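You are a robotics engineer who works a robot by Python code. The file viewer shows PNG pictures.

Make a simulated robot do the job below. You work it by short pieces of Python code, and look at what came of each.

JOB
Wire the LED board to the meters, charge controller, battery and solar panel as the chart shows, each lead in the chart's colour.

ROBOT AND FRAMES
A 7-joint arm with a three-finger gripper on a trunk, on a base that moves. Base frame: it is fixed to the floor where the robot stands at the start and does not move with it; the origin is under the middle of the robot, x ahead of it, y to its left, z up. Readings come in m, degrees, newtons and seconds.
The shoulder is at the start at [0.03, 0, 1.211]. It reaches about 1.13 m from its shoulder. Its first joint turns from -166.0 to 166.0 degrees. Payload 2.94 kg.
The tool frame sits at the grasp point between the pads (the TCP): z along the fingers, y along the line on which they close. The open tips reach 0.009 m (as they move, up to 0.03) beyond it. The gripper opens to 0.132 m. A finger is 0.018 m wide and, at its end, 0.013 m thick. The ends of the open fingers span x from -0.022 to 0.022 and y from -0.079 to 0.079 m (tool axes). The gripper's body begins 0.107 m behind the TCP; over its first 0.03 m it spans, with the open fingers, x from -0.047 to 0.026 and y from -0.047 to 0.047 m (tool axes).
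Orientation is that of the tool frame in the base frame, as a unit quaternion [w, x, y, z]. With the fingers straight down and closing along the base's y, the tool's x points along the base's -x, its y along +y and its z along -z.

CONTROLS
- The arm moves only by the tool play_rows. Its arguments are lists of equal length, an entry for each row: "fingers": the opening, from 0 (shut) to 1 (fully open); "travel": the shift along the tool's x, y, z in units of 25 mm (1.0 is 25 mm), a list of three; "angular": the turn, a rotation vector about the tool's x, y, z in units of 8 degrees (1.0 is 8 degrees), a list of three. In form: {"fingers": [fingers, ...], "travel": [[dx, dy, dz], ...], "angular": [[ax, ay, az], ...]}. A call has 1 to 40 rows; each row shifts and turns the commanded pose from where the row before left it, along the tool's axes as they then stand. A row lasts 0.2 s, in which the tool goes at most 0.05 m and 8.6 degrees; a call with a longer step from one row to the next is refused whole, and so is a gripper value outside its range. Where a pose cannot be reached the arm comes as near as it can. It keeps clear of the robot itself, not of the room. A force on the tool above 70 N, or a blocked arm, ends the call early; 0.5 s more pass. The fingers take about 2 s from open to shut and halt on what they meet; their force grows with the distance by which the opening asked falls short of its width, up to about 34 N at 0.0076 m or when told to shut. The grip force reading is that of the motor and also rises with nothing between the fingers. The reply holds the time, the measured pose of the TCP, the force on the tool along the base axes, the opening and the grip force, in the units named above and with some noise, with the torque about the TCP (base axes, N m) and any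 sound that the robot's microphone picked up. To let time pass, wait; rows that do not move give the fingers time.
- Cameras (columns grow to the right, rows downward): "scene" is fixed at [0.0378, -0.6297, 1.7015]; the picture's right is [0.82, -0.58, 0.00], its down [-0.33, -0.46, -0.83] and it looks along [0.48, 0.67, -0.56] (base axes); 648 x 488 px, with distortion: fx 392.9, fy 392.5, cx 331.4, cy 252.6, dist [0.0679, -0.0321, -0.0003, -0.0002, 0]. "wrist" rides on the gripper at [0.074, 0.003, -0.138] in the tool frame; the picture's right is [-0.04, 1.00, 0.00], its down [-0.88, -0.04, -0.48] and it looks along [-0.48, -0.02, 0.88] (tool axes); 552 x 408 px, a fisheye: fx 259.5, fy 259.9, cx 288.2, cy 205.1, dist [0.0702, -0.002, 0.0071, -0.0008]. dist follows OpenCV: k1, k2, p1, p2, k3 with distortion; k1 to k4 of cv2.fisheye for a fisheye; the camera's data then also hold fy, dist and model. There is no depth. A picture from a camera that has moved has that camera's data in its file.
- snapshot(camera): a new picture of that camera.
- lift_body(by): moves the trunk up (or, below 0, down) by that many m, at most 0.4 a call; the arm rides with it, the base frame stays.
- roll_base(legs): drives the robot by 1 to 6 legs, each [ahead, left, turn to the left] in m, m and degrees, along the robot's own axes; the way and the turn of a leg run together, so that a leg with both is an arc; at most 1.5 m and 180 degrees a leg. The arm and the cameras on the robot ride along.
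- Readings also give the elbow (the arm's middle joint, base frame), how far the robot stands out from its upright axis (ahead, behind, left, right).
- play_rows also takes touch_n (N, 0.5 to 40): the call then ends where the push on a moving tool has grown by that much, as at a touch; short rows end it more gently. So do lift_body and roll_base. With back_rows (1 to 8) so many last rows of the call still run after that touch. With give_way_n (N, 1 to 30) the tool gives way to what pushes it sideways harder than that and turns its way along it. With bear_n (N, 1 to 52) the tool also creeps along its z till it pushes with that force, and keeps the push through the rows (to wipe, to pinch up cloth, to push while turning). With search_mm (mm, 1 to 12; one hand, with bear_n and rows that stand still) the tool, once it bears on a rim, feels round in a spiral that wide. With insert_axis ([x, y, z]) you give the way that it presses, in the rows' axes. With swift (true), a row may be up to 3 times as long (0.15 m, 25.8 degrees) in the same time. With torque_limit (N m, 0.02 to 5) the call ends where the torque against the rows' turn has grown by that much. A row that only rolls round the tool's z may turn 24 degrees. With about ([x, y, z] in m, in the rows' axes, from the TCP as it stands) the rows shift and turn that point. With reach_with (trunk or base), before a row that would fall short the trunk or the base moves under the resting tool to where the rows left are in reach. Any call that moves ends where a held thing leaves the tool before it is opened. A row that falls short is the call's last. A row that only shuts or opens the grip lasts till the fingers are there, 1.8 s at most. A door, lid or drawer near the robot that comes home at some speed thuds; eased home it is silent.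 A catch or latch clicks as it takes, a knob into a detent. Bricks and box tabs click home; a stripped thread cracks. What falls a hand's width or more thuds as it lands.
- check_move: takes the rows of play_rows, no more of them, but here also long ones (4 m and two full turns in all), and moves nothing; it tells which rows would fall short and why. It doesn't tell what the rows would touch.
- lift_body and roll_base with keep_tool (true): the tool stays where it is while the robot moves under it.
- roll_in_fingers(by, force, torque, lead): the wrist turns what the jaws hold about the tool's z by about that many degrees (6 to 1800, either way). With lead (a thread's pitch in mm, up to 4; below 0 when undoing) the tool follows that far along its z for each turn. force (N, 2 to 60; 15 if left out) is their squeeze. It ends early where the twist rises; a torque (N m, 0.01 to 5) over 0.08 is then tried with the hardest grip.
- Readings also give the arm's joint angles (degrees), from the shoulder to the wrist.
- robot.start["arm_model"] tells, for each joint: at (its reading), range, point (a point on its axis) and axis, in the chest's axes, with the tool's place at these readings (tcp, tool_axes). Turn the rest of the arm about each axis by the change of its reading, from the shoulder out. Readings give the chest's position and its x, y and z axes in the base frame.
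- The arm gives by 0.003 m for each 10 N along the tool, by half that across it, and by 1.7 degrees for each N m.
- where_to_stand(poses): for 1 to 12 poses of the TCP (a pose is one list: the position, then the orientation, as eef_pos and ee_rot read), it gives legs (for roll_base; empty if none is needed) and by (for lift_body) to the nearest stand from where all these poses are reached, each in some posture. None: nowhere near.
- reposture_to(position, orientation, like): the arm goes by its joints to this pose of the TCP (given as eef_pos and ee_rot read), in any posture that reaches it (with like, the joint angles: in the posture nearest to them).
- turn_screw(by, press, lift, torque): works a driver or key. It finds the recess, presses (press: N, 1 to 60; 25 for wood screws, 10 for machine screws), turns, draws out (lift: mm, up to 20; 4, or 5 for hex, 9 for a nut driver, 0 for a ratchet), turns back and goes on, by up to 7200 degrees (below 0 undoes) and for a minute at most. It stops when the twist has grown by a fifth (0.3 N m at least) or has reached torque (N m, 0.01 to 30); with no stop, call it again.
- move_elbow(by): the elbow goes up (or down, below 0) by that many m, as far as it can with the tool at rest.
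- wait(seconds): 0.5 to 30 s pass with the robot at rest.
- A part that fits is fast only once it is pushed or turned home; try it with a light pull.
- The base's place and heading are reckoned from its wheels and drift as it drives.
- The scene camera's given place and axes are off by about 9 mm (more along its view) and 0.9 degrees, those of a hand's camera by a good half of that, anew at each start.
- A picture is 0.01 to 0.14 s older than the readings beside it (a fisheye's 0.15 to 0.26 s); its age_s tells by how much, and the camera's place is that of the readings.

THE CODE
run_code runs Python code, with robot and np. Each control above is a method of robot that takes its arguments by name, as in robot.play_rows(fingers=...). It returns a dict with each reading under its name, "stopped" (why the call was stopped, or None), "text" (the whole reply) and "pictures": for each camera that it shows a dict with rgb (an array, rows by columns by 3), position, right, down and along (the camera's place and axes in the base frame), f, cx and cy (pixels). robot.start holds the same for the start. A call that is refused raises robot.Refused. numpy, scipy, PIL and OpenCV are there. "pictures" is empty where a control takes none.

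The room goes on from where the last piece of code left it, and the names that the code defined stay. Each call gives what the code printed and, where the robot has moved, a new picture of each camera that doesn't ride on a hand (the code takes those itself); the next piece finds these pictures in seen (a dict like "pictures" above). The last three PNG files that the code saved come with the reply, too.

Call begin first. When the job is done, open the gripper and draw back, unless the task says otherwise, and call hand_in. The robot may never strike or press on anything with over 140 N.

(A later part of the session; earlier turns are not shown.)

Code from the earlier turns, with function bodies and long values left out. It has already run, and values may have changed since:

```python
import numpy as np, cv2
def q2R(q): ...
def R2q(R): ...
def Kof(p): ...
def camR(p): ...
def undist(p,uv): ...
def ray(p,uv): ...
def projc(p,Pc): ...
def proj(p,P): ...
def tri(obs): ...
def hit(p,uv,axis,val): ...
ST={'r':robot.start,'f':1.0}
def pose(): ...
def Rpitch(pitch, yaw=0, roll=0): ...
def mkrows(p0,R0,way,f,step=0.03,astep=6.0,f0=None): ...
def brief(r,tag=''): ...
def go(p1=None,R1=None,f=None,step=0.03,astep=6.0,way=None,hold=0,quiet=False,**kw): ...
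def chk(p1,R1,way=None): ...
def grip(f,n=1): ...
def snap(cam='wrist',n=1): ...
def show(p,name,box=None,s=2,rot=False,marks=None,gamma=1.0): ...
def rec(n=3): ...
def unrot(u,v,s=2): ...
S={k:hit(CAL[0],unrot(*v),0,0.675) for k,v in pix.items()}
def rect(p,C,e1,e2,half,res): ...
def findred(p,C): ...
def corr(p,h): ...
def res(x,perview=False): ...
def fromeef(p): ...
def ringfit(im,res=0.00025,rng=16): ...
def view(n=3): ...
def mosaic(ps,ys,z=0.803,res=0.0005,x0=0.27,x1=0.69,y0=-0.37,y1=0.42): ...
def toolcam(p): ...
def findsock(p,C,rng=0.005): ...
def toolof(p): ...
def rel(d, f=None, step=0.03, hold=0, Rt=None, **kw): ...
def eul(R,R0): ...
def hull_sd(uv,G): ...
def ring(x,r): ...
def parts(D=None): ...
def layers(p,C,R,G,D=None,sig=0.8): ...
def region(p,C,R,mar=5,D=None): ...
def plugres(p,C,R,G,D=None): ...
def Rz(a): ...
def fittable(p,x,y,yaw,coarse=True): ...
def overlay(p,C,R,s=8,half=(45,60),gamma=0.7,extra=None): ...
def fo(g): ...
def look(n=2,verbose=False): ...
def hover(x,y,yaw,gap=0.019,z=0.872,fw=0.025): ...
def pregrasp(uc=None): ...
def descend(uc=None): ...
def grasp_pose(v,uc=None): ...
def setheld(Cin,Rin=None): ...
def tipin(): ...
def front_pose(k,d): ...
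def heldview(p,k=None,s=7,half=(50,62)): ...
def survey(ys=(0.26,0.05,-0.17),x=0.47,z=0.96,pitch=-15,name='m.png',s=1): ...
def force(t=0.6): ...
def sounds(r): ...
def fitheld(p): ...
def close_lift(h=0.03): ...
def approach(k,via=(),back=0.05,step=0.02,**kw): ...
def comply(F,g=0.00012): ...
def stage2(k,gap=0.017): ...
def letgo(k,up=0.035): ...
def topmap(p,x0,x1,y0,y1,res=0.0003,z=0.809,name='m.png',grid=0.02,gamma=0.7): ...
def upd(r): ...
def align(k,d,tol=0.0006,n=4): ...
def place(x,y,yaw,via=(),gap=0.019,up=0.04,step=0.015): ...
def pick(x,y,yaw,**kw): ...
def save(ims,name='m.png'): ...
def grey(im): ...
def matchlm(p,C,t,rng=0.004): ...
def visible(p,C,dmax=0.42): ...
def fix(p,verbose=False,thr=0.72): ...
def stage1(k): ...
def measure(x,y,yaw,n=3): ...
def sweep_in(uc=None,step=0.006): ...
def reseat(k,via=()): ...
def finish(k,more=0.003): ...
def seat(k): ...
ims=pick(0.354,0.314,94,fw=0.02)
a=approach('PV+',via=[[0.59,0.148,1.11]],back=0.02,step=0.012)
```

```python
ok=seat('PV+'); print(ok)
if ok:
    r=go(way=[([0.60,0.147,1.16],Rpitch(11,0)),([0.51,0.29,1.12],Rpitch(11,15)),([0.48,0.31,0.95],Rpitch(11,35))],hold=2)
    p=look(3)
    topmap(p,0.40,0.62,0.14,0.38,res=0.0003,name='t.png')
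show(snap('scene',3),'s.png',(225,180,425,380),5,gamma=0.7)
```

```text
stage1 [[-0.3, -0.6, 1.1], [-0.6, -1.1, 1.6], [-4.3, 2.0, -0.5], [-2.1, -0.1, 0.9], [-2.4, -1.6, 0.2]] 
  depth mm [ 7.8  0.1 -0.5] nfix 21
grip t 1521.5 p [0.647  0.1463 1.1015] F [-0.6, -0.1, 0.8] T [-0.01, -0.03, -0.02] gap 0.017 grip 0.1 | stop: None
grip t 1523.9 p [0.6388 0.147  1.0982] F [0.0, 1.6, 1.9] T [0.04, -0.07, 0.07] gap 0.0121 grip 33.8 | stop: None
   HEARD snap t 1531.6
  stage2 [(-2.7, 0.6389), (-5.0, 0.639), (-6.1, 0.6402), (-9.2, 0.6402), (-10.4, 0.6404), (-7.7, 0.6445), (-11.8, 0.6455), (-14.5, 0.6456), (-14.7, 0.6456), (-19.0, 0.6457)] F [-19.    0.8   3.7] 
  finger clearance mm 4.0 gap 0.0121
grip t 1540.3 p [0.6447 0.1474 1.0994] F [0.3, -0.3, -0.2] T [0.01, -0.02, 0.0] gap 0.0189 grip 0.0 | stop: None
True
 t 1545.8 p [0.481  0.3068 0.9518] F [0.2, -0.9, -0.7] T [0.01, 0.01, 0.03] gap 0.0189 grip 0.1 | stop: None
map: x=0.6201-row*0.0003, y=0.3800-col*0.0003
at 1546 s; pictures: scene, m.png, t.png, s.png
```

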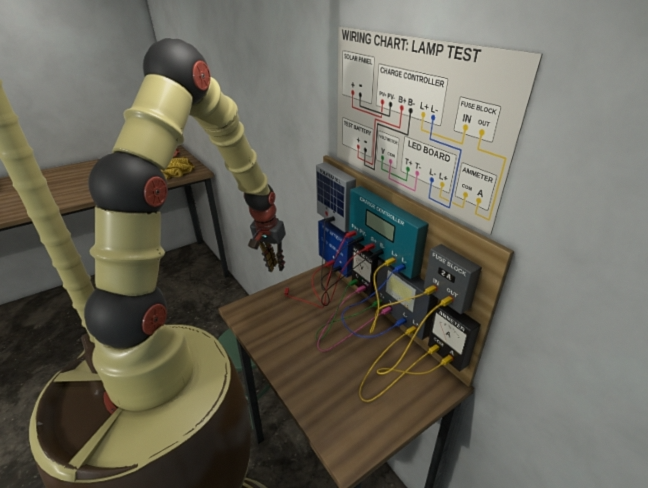

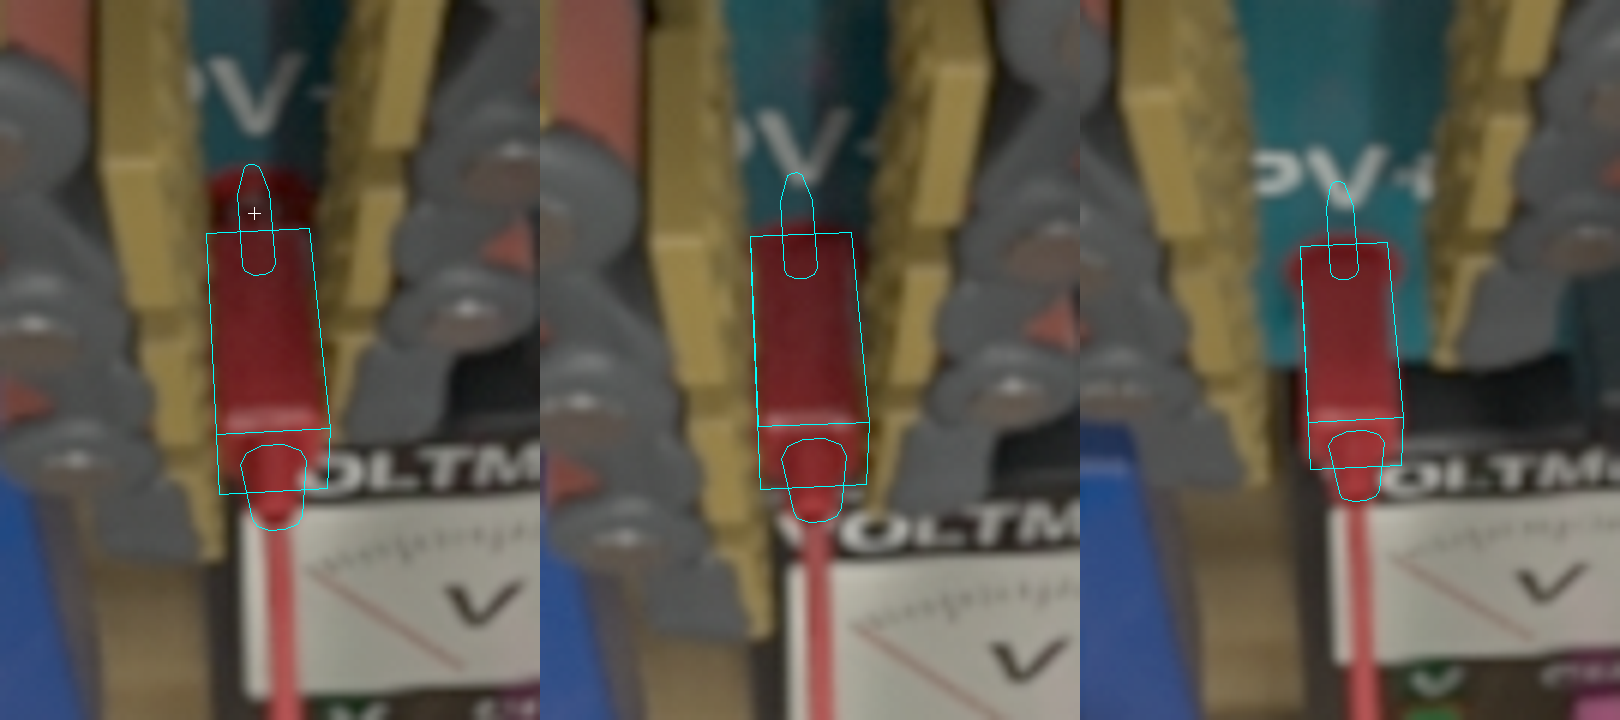

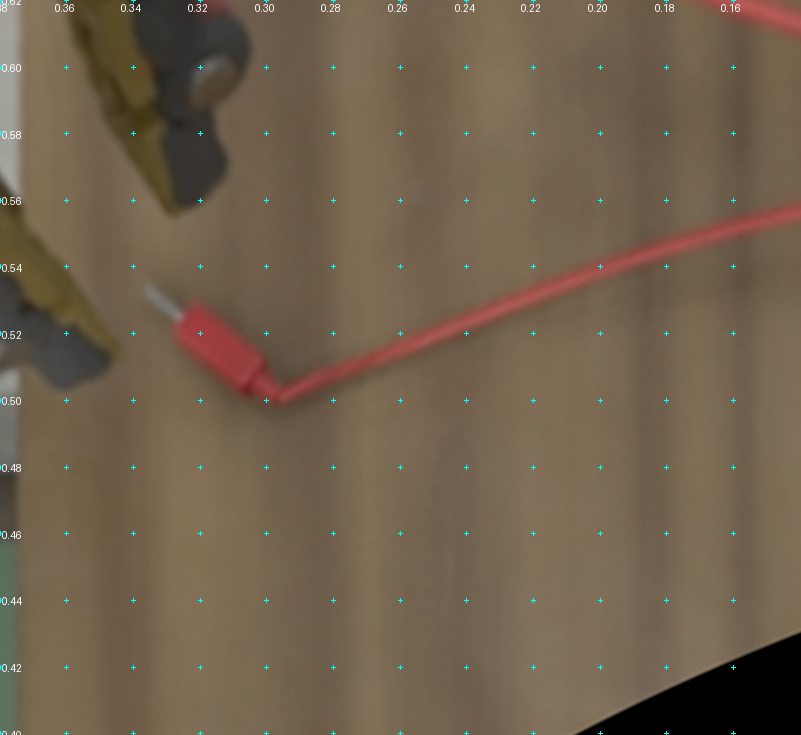

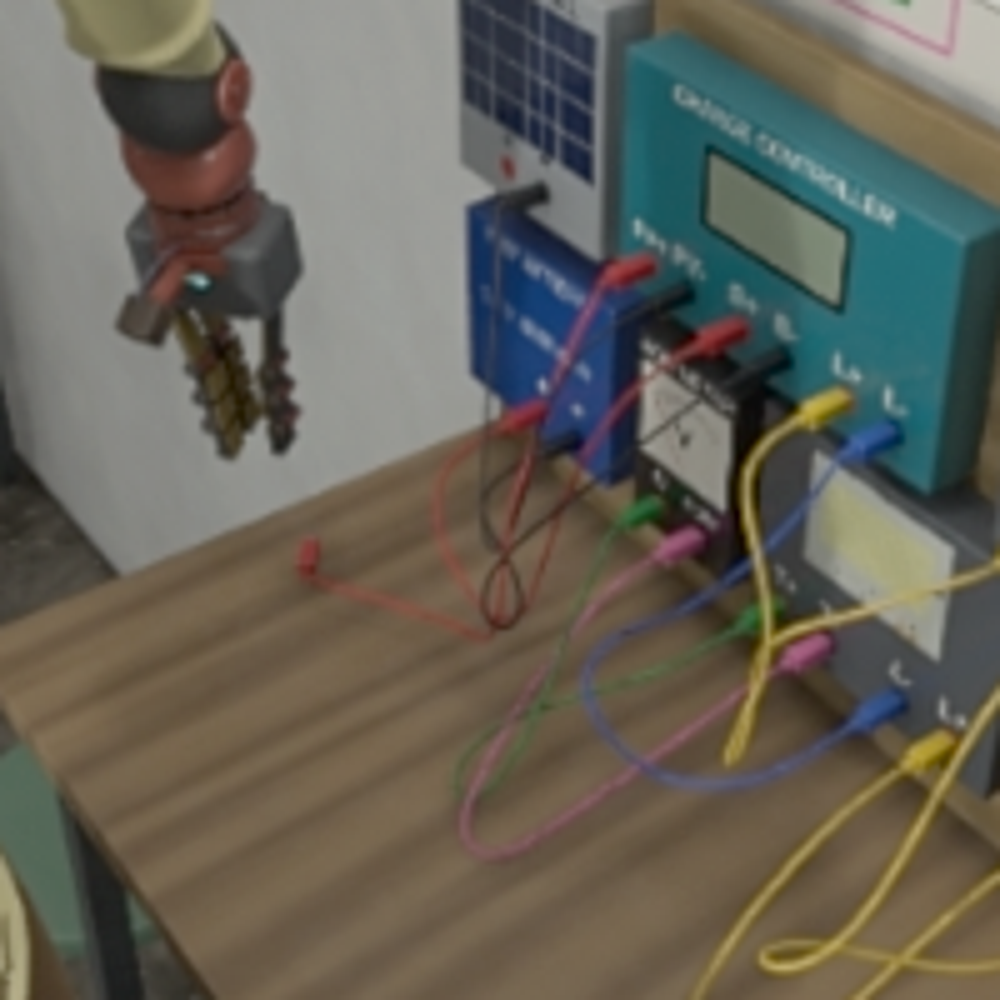

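```python
r=go([0.50,0.30,0.91],Rpitch(11,50),step=0.02)
ims=pick(0.516,0.313,50,fw=0.015)
print(ST['plug'], ST['r']['joint angles'])
if ims is not None: save(ims)
```

```text
t 1547.4 p [0.5022 0.3004 0.9105] F [-0.4, -0.3, 0.0] T [0.03, 0.01, 0.03] gap 0.0189 grip 0.1 | stop: None
plug [ 0.5158  0.3136 50.5596] rms 5.6 nfix 4
pregrasp err mm [ 0.6  0.6 -1.5] nfix 2
 t 1554.2 p [0.5104 0.3105 0.8329] F [-0.4, 0.5, 1.4] T [0.03, 0.0, -0.04] gap 0.0189 grip 0.3 | stop: stopped in row 14: the force on the tool changed by as much as was asked; the commanded pose now lies on the row's line, as far along as the tool got
down err mm [ 1.2  1.6 -0. ] eef z 0.8329
grip t 1556.6 p [0.5098 0.3101 0.8339] F [1.1, -0.2, 2.0] T [0.0, -0.04, 0.02] gap 0.0121 grip 33.8 | stop: None
held: du mm -1.5 rms 6.0 gap 0.0121
[ 0.5158  0.3136 50.5596] [-31.2, 31.9, 23.6, 103.0, 18.3, 11.4, -36.8]
at 1558 s; pictures: scene, m.png
```

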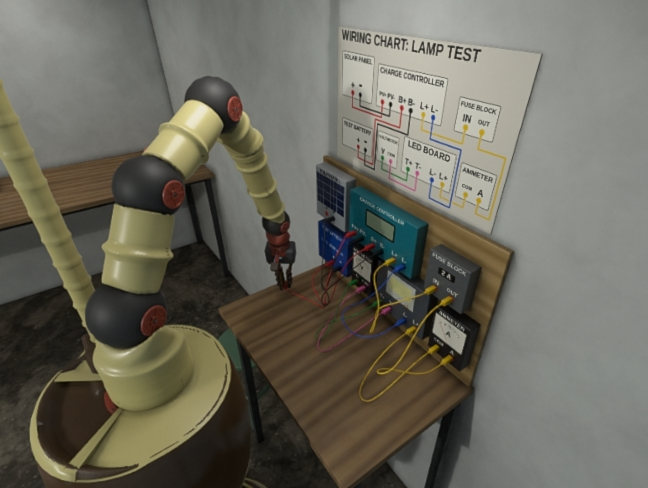

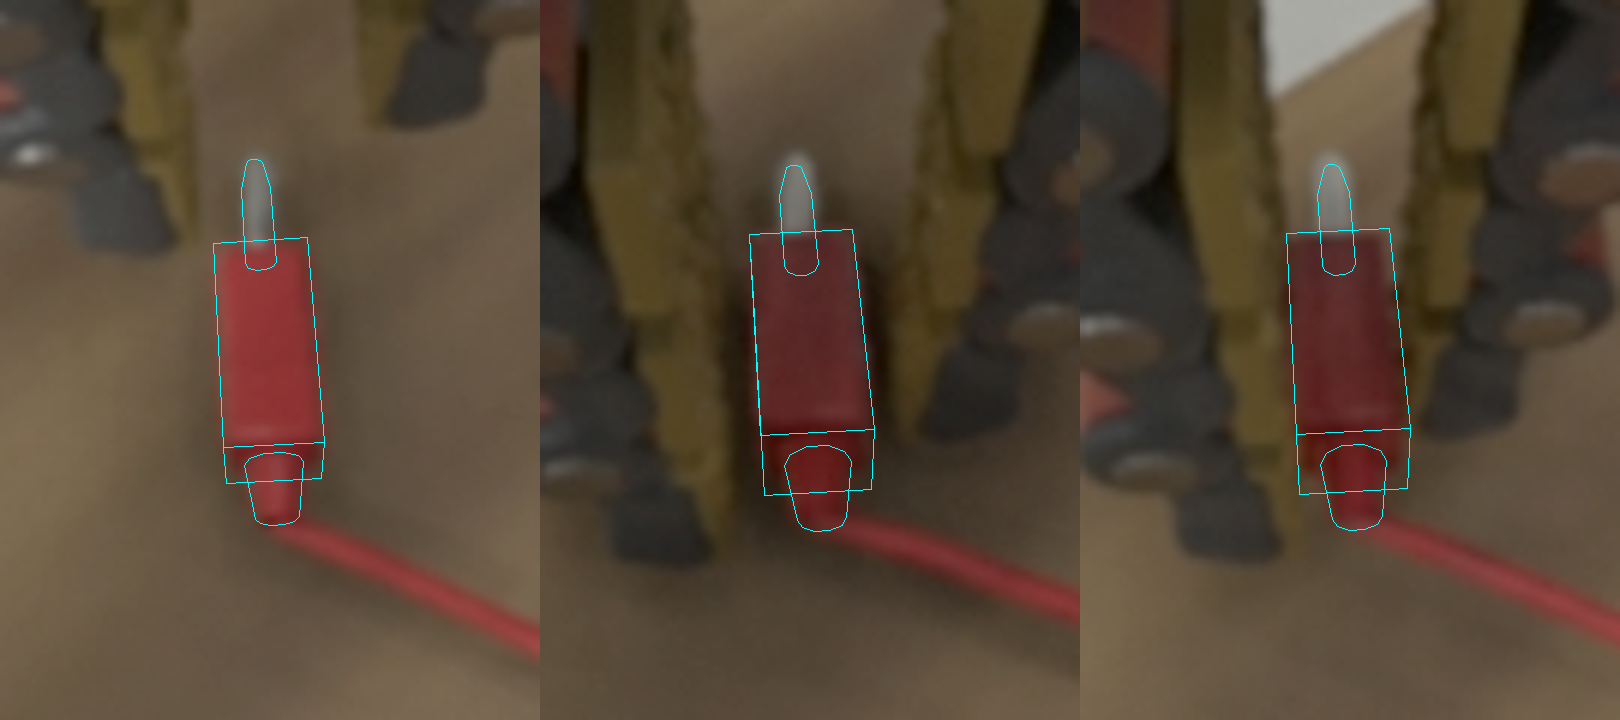

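```python
r=go(way=[([0.46,0.30,0.90],Rpitch(8,40)),([0.45,0.30,1.02],Rpitch(11,15)),([0.51,0.297,1.10],Rpitch(11,0))],step=0.012,astep=4)
a=approach('sol+',via=[[0.57,0.297,1.108]],back=0.02,step=0.012)
show(snap('scene',3),'s.png',(255,170,425,360),6,gamma=0.7)
save([a])
```

```text
t 1563.9 p [0.509  0.2969 1.1001] F [0.3, 1.0, -0.1] T [-0.02, 0.02, -0.03] gap 0.0121 grip 33.5 | stop: None
  joints [-28.3, 25.3, 8.4, 92.5, -7.4, 43.6, 33.3] F [0.2, -1.4, 0.1]
  align sol+ tip err mm [ 6.6  1.  -1.2] deg [-0.3  0.5 -0.1] nfix 22
  align sol+ tip err mm [ 0.6 -0.4 -0.7] deg [-0.3  0.4 -0.1] nfix 19
  align sol+ tip err mm [ 0.5 -0.3 -0.6] deg [-0.3  0.4 -0.1] nfix 20
  align sol+ tip err mm [-0.4  0.8  0.4] deg [-0.3  0.4 -0.1] nfix 20
at 1572 s; pictures: scene, s.png, m.png
```

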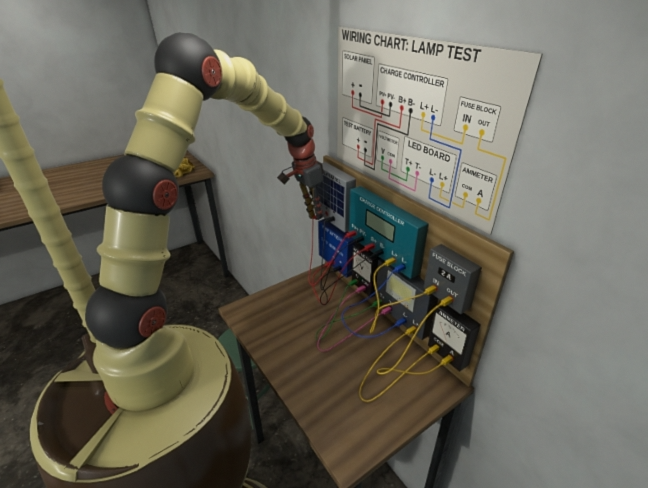

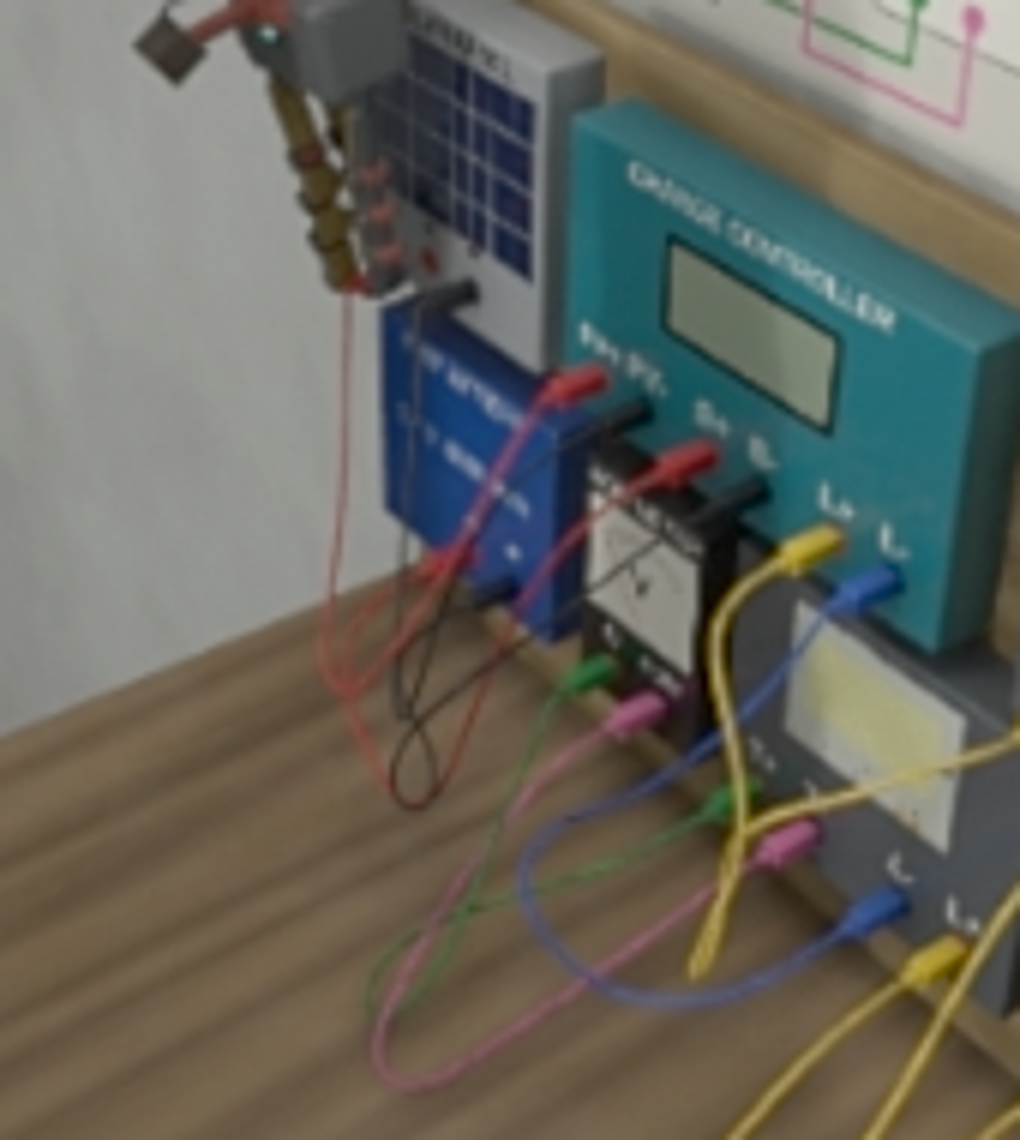

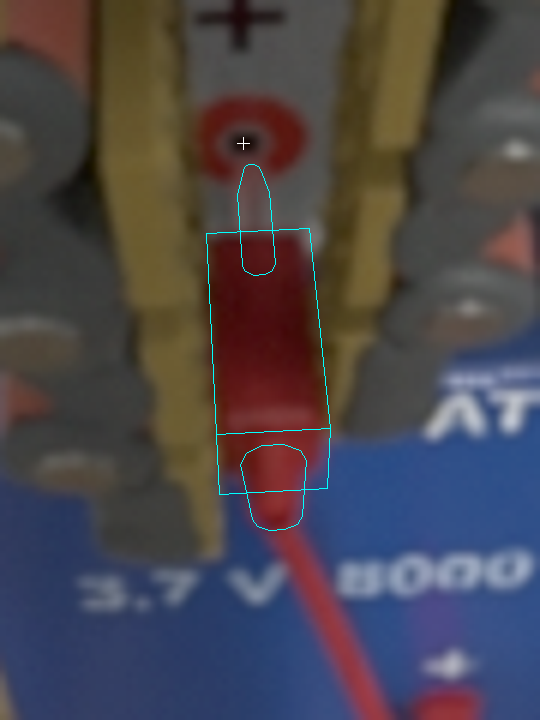

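```python
ok=seat('sol+'); print(ok)
if ok:
    r=go(way=[([0.60,0.297,1.16],Rpitch(11,0)),([0.48,0.25,1.15],Rpitch(20,0))],hold=2)
show(snap('scene',4),'s.png',(295,170,490,410),5,gamma=0.7)
```

```text
stage1 [[-0.5, 1.8, -1.2], [-1.1, -0.5, -0.9], [-1.6, -1.5, -0.4], [-2.0, 0.0, -1.0], [-3.2, -1.3, -1.0]] 
  depth mm [ 7.6  0.  -0.1] nfix 20
grip t 1582.9 p [0.6468 0.2976 1.101 ] F [0.1, 0.3, 0.7] T [-0.01, -0.03, 0.0] gap 0.0174 grip 0.0 | stop: None
grip t 1585.6 p [0.6385 0.298  1.0983] F [0.3, 0.4, -0.6] T [-0.02, 0.01, -0.02] gap 0.012 grip 33.8 | stop: None
   HEARD snap t 1592.4
  stage2 [(-3.4, 0.6387), (-6.4, 0.6395), (-8.9, 0.6406), (-10.0, 0.641), (-6.8, 0.6437), (-8.9, 0.6438), (-11.4, 0.6443), (-13.2, 0.6443), (-19.1, 0.6445)] F [-19.1   0.4   2.9] 
  finger clearance mm 4.9 gap 0.012
grip t 1601.1 p [0.6441 0.2968 1.0974] F [0.0, -0.1, 0.4] T [0.01, -0.02, 0.02] gap 0.0188 grip 0.0 | stop: None
True
 t 1605.2 p [0.479  0.2511 1.1514] F [0.4, 0.4, -0.2] T [-0.01, -0.02, -0.04] gap 0.0188 grip 0.0 | stop: None
at 1605 s; pictures: scene, m.png, s.png
```

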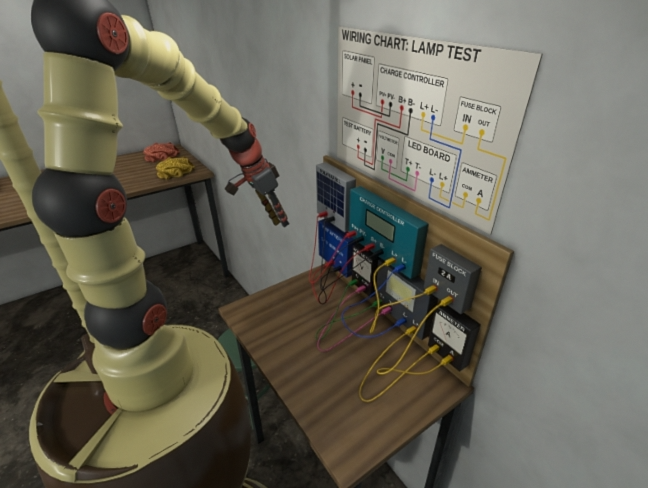

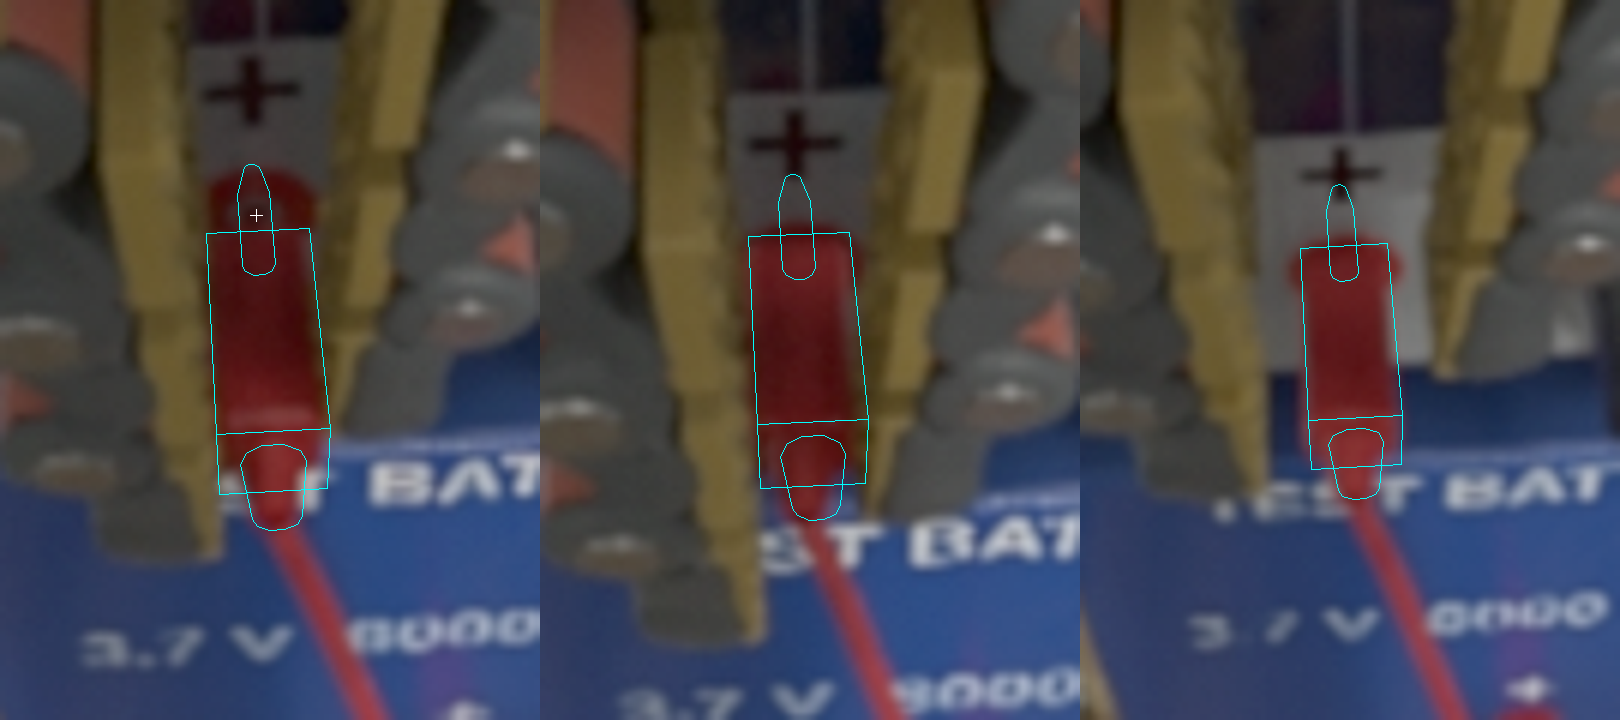

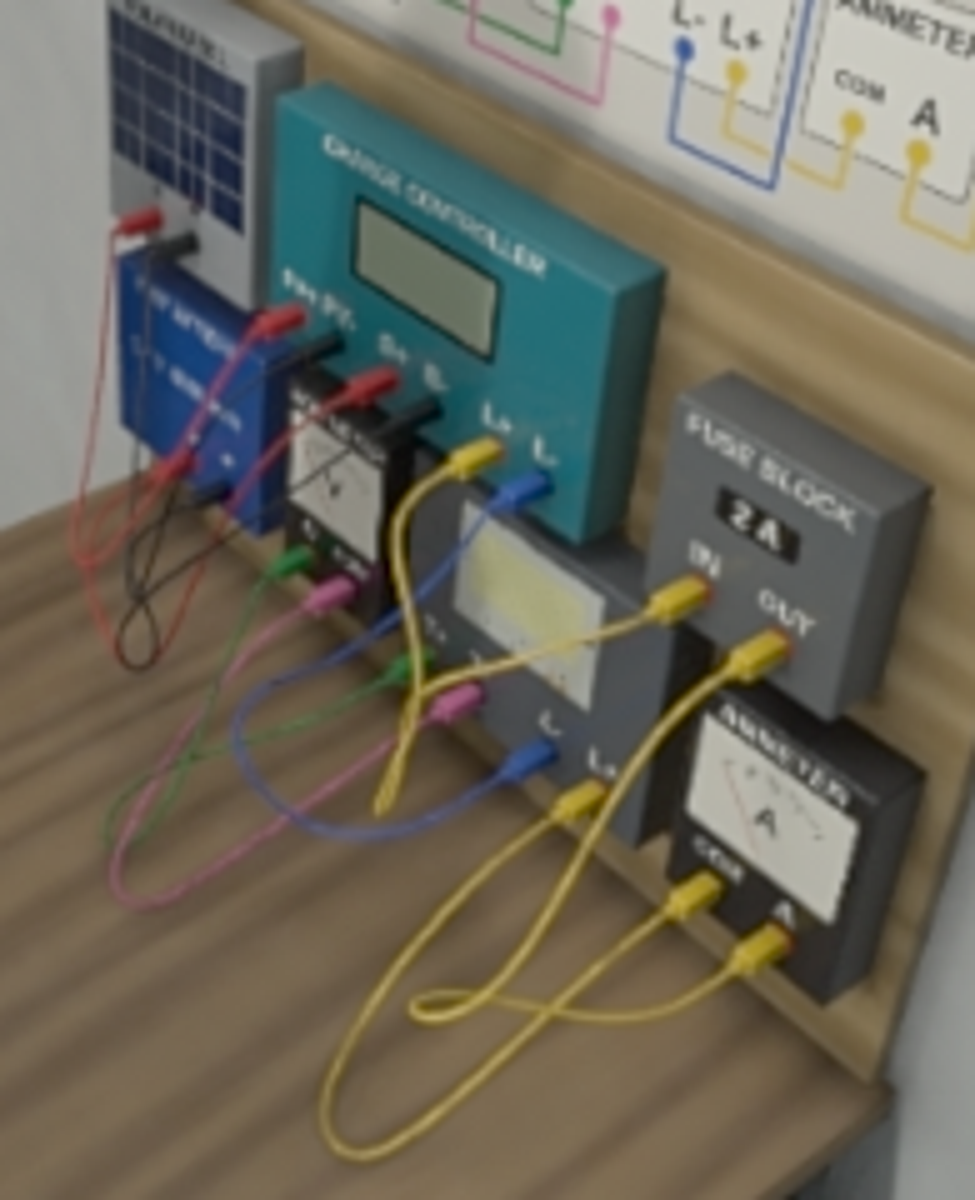

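```python
print({k:np.round(v,4).tolist() for k,v in S.items()})
grip(1.0,2)
PV=[]
for y in [0.26,0.10,-0.06,-0.22]:
    r=go([0.56,y,1.17],Rpitch(11,0),hold=2,quiet=True)
    p=look(4); PV.append(p); print(y,p['tp'].round(4),p['nfix'])
import cv2
rows=[np.hstack([np.rot90(np.clip(255*(np.asarray(p['rgb'],float)/255)**0.7,0,255).astype(np.uint8),2) for p in PV[i:i+2]]) for i in (0,2)]
im=np.vstack(rows); im=cv2.resize(im,None,fx=1.6,fy=1.6,interpolation=cv2.INTER_CUBIC)
from PIL import Image
Image.fromarray(im).save('v.png')
```

```text
{'PV+': [0.6768, 0.1451, 1.0752], 'PV-': [0.6768, 0.1079, 1.0753], 'B+': [0.6768, 0.059, 1.0753], 'B-': [0.6768, 0.0218, 1.0753], 'CL+': [0.6768, -0.0277, 1.0754], 'IN': [0.6768, -0.1745, 1.0756], 'OUT': [0.6768, -0.2243, 1.0755], 'bat+': [0.6768, 0.2545, 0.9006], 'bat-': [0.6768, 0.2145, 0.9006], 'V': [0.6768, 0.1249, 0.9002], 'VCOM': [0.6768, 0.0849, 0.9002], 'T+': [0.6768, 0.0048, 0.9002], 'T-': [0.6768, -0.0352, 0.9002], 'LL-': [0.6768, -0.0948, 0.9005], 'LL+': [0.6768, -0.1348, 0.9005], 'ACOM': [0.6768, -0.2177, 0.9006], 'A': [0.6768, -0.2617, 0.9006], 'sol+': [0.6768, 0.2949, 1.0753], 'sol-': [0.6768, 0.255, 1.0753], 'CL-': [0.6768, -0.0649, 1.0754]}
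grip t 1607.4 p [0.4789 0.2512 1.1515] F [-0.4, -0.7, 0.5] T [-0.01, -0.02, 0.0] gap 0.1317 grip 0.1 | stop: None
0.26 [0.5603 0.2597 1.171 ] 14
0.1 [0.5593 0.0984 1.1678] 20
-0.06 [ 0.5598 -0.0609  1.1702] 14
-0.22 [ 0.5603 -0.2168  1.1705] 12
at 1617 s; pictures: scene, v.png
```

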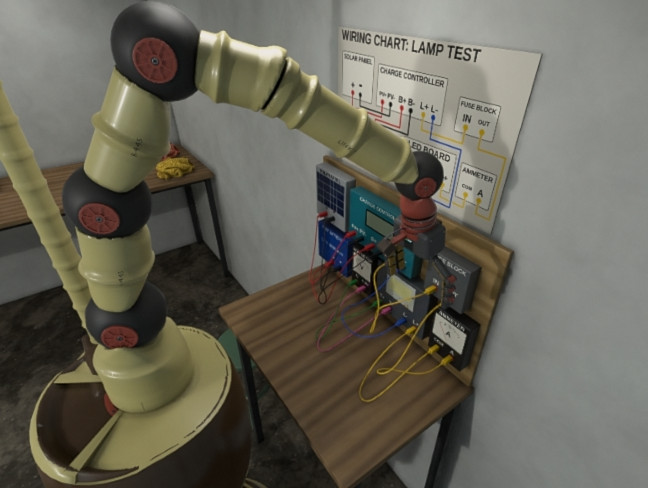

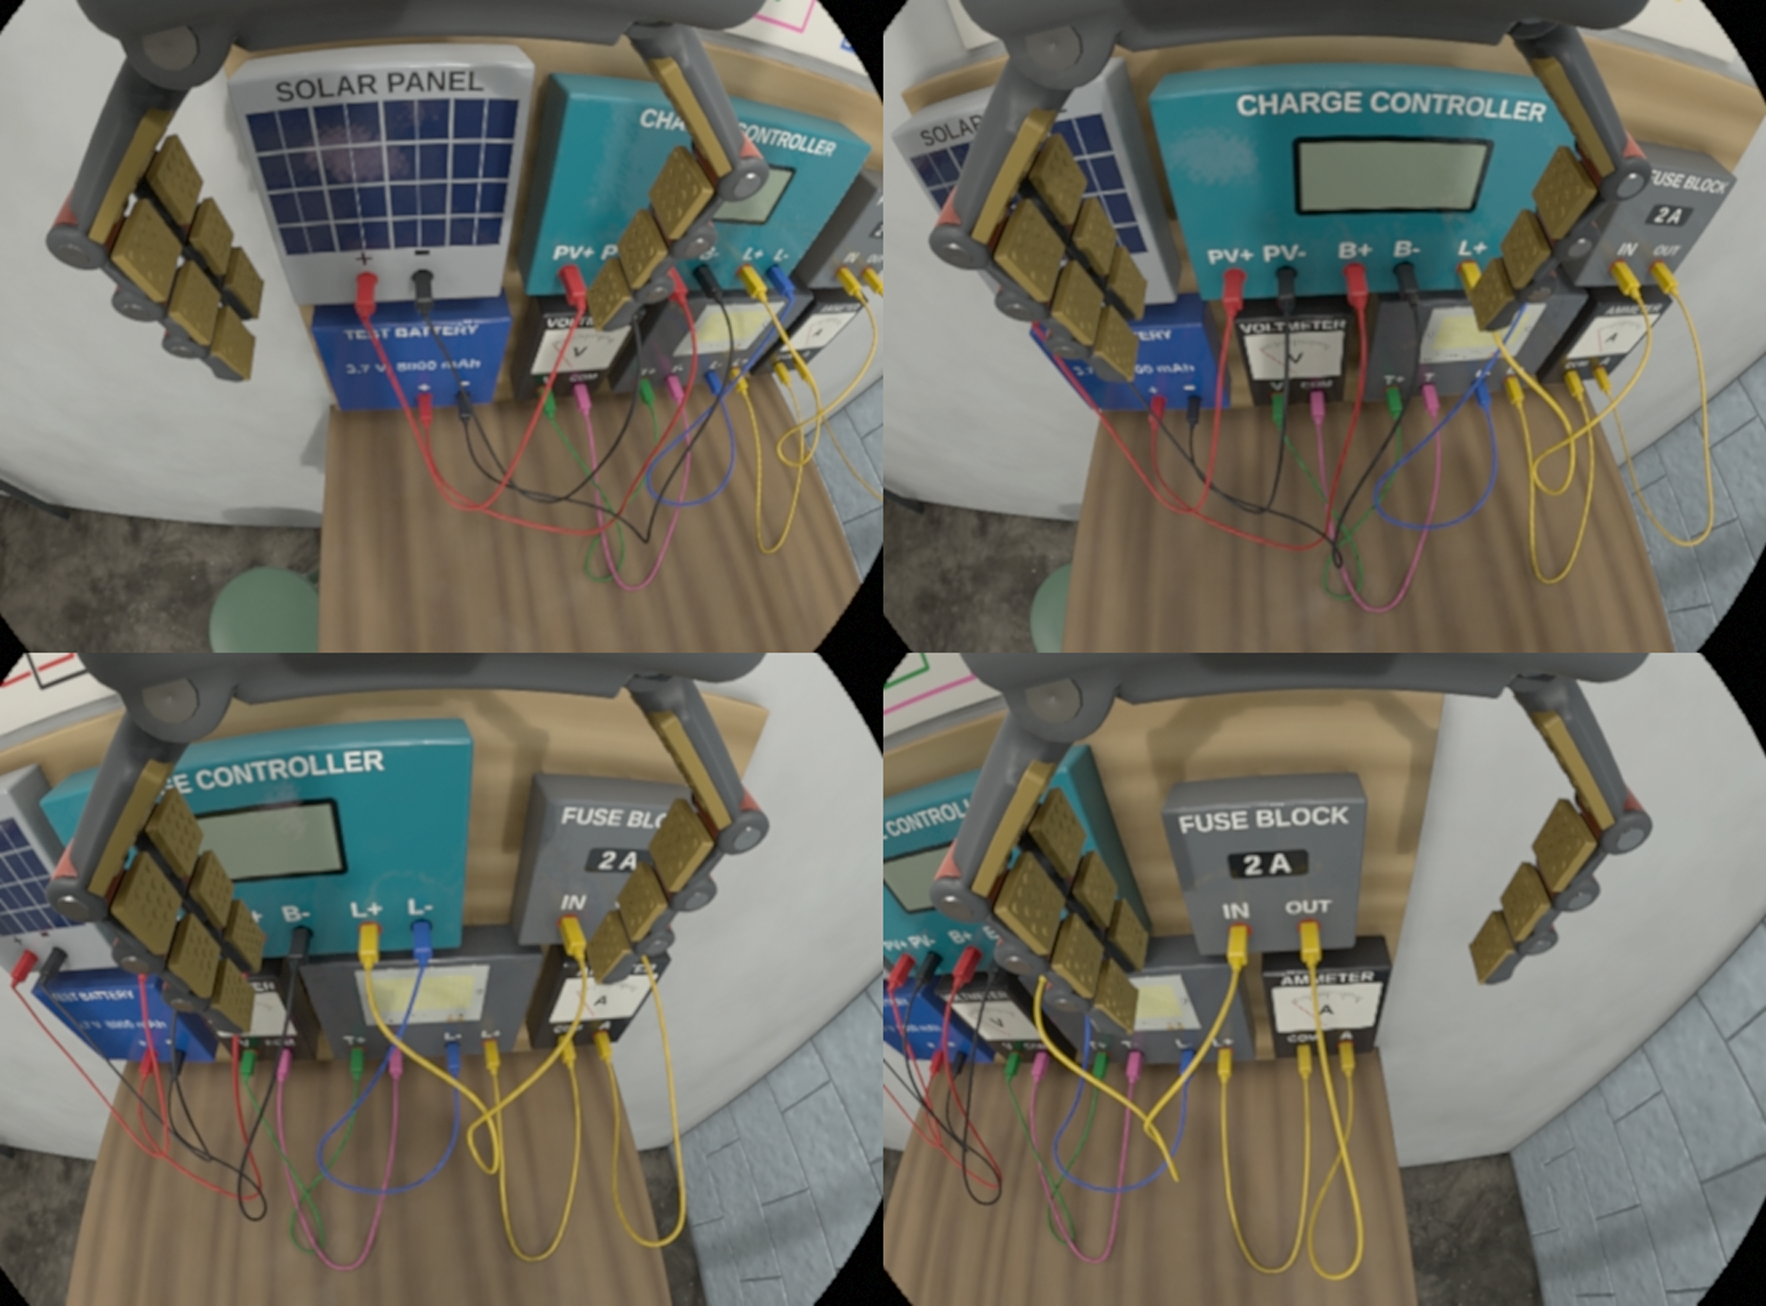

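```python
ys=[0.26,0.10,-0.06,-0.22]
tiles=[]
order=['sol+','sol-','PV+','PV-','B+','B-','CL+','CL-','IN','OUT','bat+','bat-','V','VCOM','T+','T-','LL-','LL+','ACOM','A']
for k in order:
    c=np.array(S[k],float)
    i=int(np.argmin([abs(c[1]-y) for y in ys]))
    t=overlay(PV[i],c-[0.014,0,0],Rz(0),s=8)
    h,w=t.shape[:2]; t=np.ascontiguousarray(t[h//2-200:h//2+200,w//2-90:w//2+90])
    cv2.putText(t,k,(4,20),cv2.FONT_HERSHEY_SIMPLEX,0.7,(255,255,255),2)
    tiles.append(t)
Image.fromarray(np.vstack([np.hstack(tiles[:10]),np.hstack(tiles[10:])])).save('v.png')
r=go(way=[([0.48,-0.1,1.2],Rpitch(20,0)),([0.50,0.02,1.32],Rpitch(62,0))],hold=2)
p=look(4); show(p,'c.png',None,3,rot=True,gamma=0.9)
```

```text
t 1621.3 p [0.5007 0.0167 1.3207] F [-0.5, -0.6, -0.7] T [-0.02, 0.02, -0.02] gap 0.1317 grip 0.0 | stop: None
at 1622 s; pictures: scene, v.png, c.png
```

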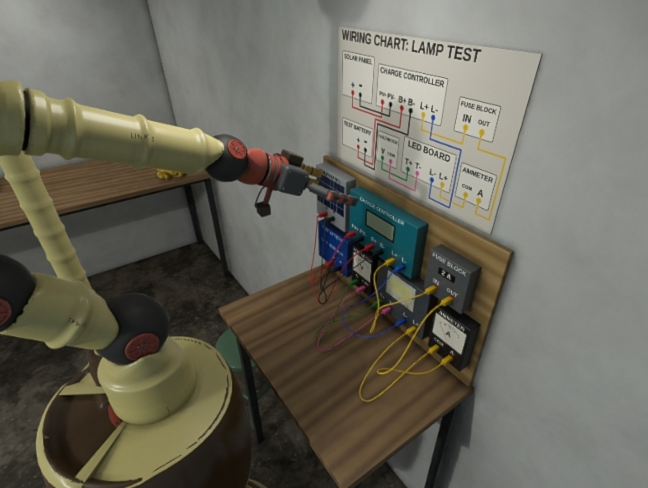

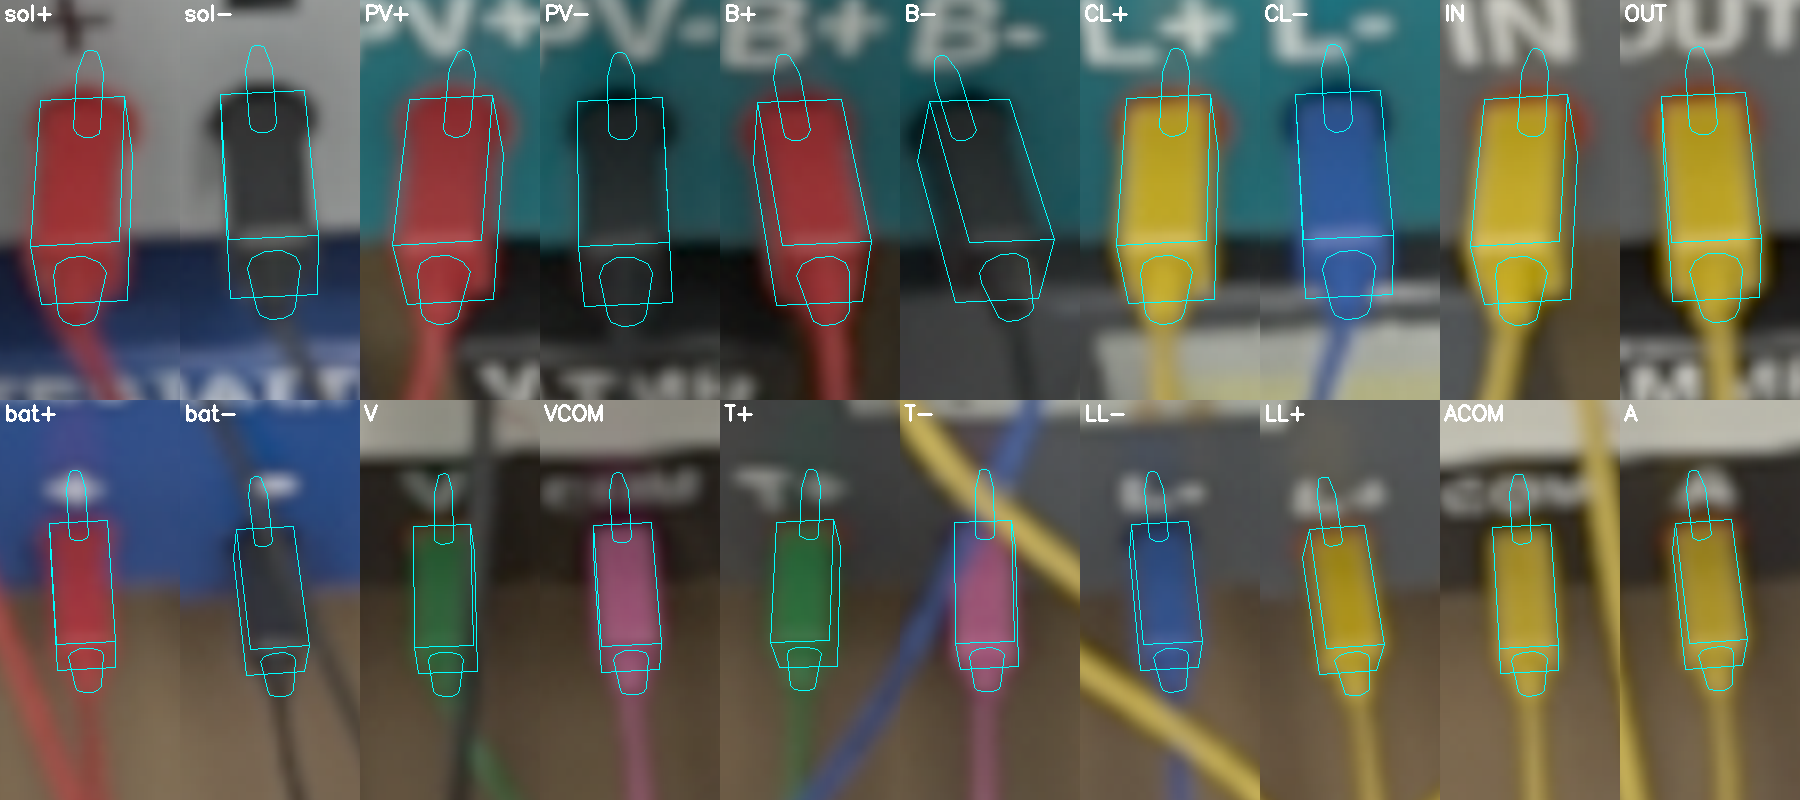

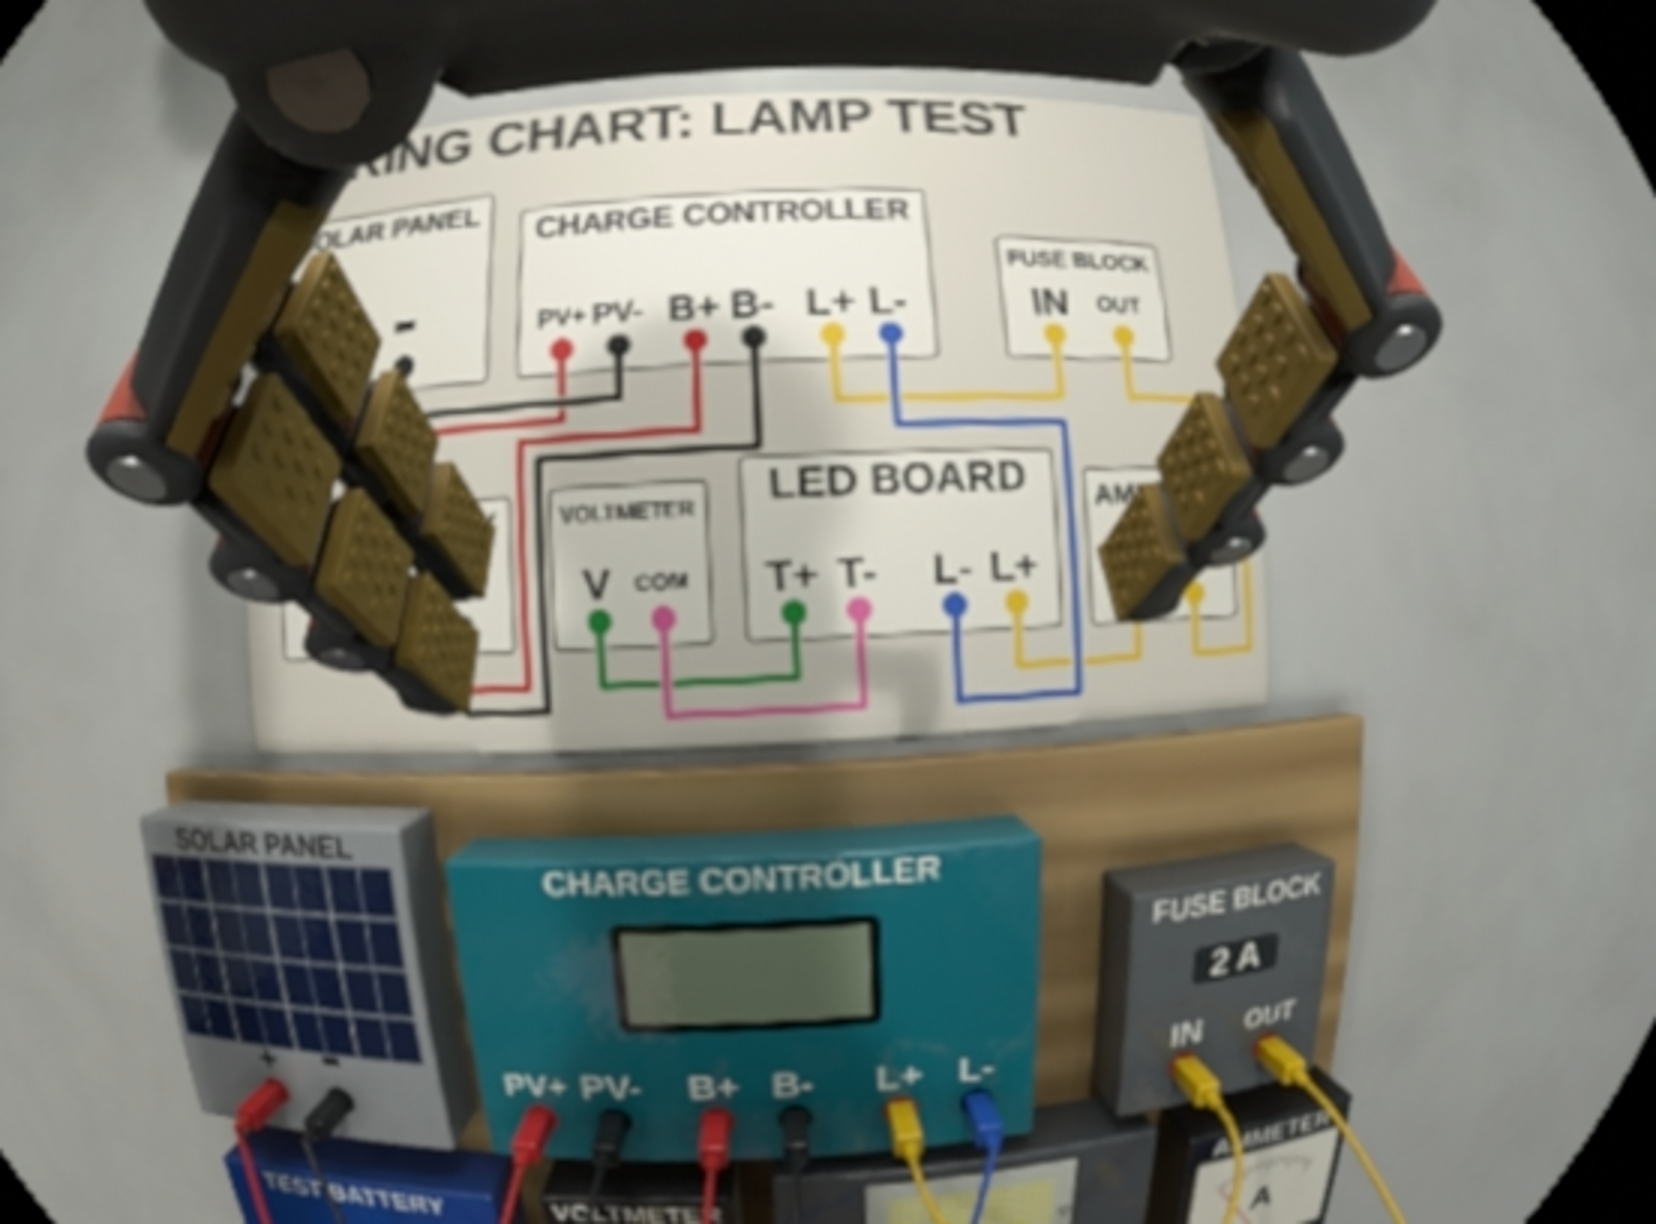

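```python
r=go(way=[([0.45,0.1,1.22],Rpitch(25,0)),([0.36,0.28,1.17],Rpitch(5,0))],hold=2)
r=robot.wait(seconds=5); print(r['eef_pos'],r['finger_gap'],r['ft_force'],r['text'][-200:])
show(snap('scene',4),'s.png',(295,170,490,410),5,gamma=0.7)
```

```text
t 1625.5 p [0.3589 0.2825 1.17  ] F [0.8, 0.6, 0.3] T [-0.01, 0.03, -0.01] gap 0.1317 grip 0.1 | stop: None
[0.3589, 0.2823, 1.1701] 0.1317 [-0.1, 0.2, -0.2] bot x, y, heading: [-0.0011, -0.0013, -0.1]
stands out: [0.398, 0.27, 0.37, 0.27]
chest position: [0.0024, 0.0035, 1.1869]
chest axes: [[1.0, 0.0, -0.0022], [0.0, 1.0, -0.0025], [0.0022, 0.0025, 1.0]]
at 1630 s; pictures: scene, s.png
```

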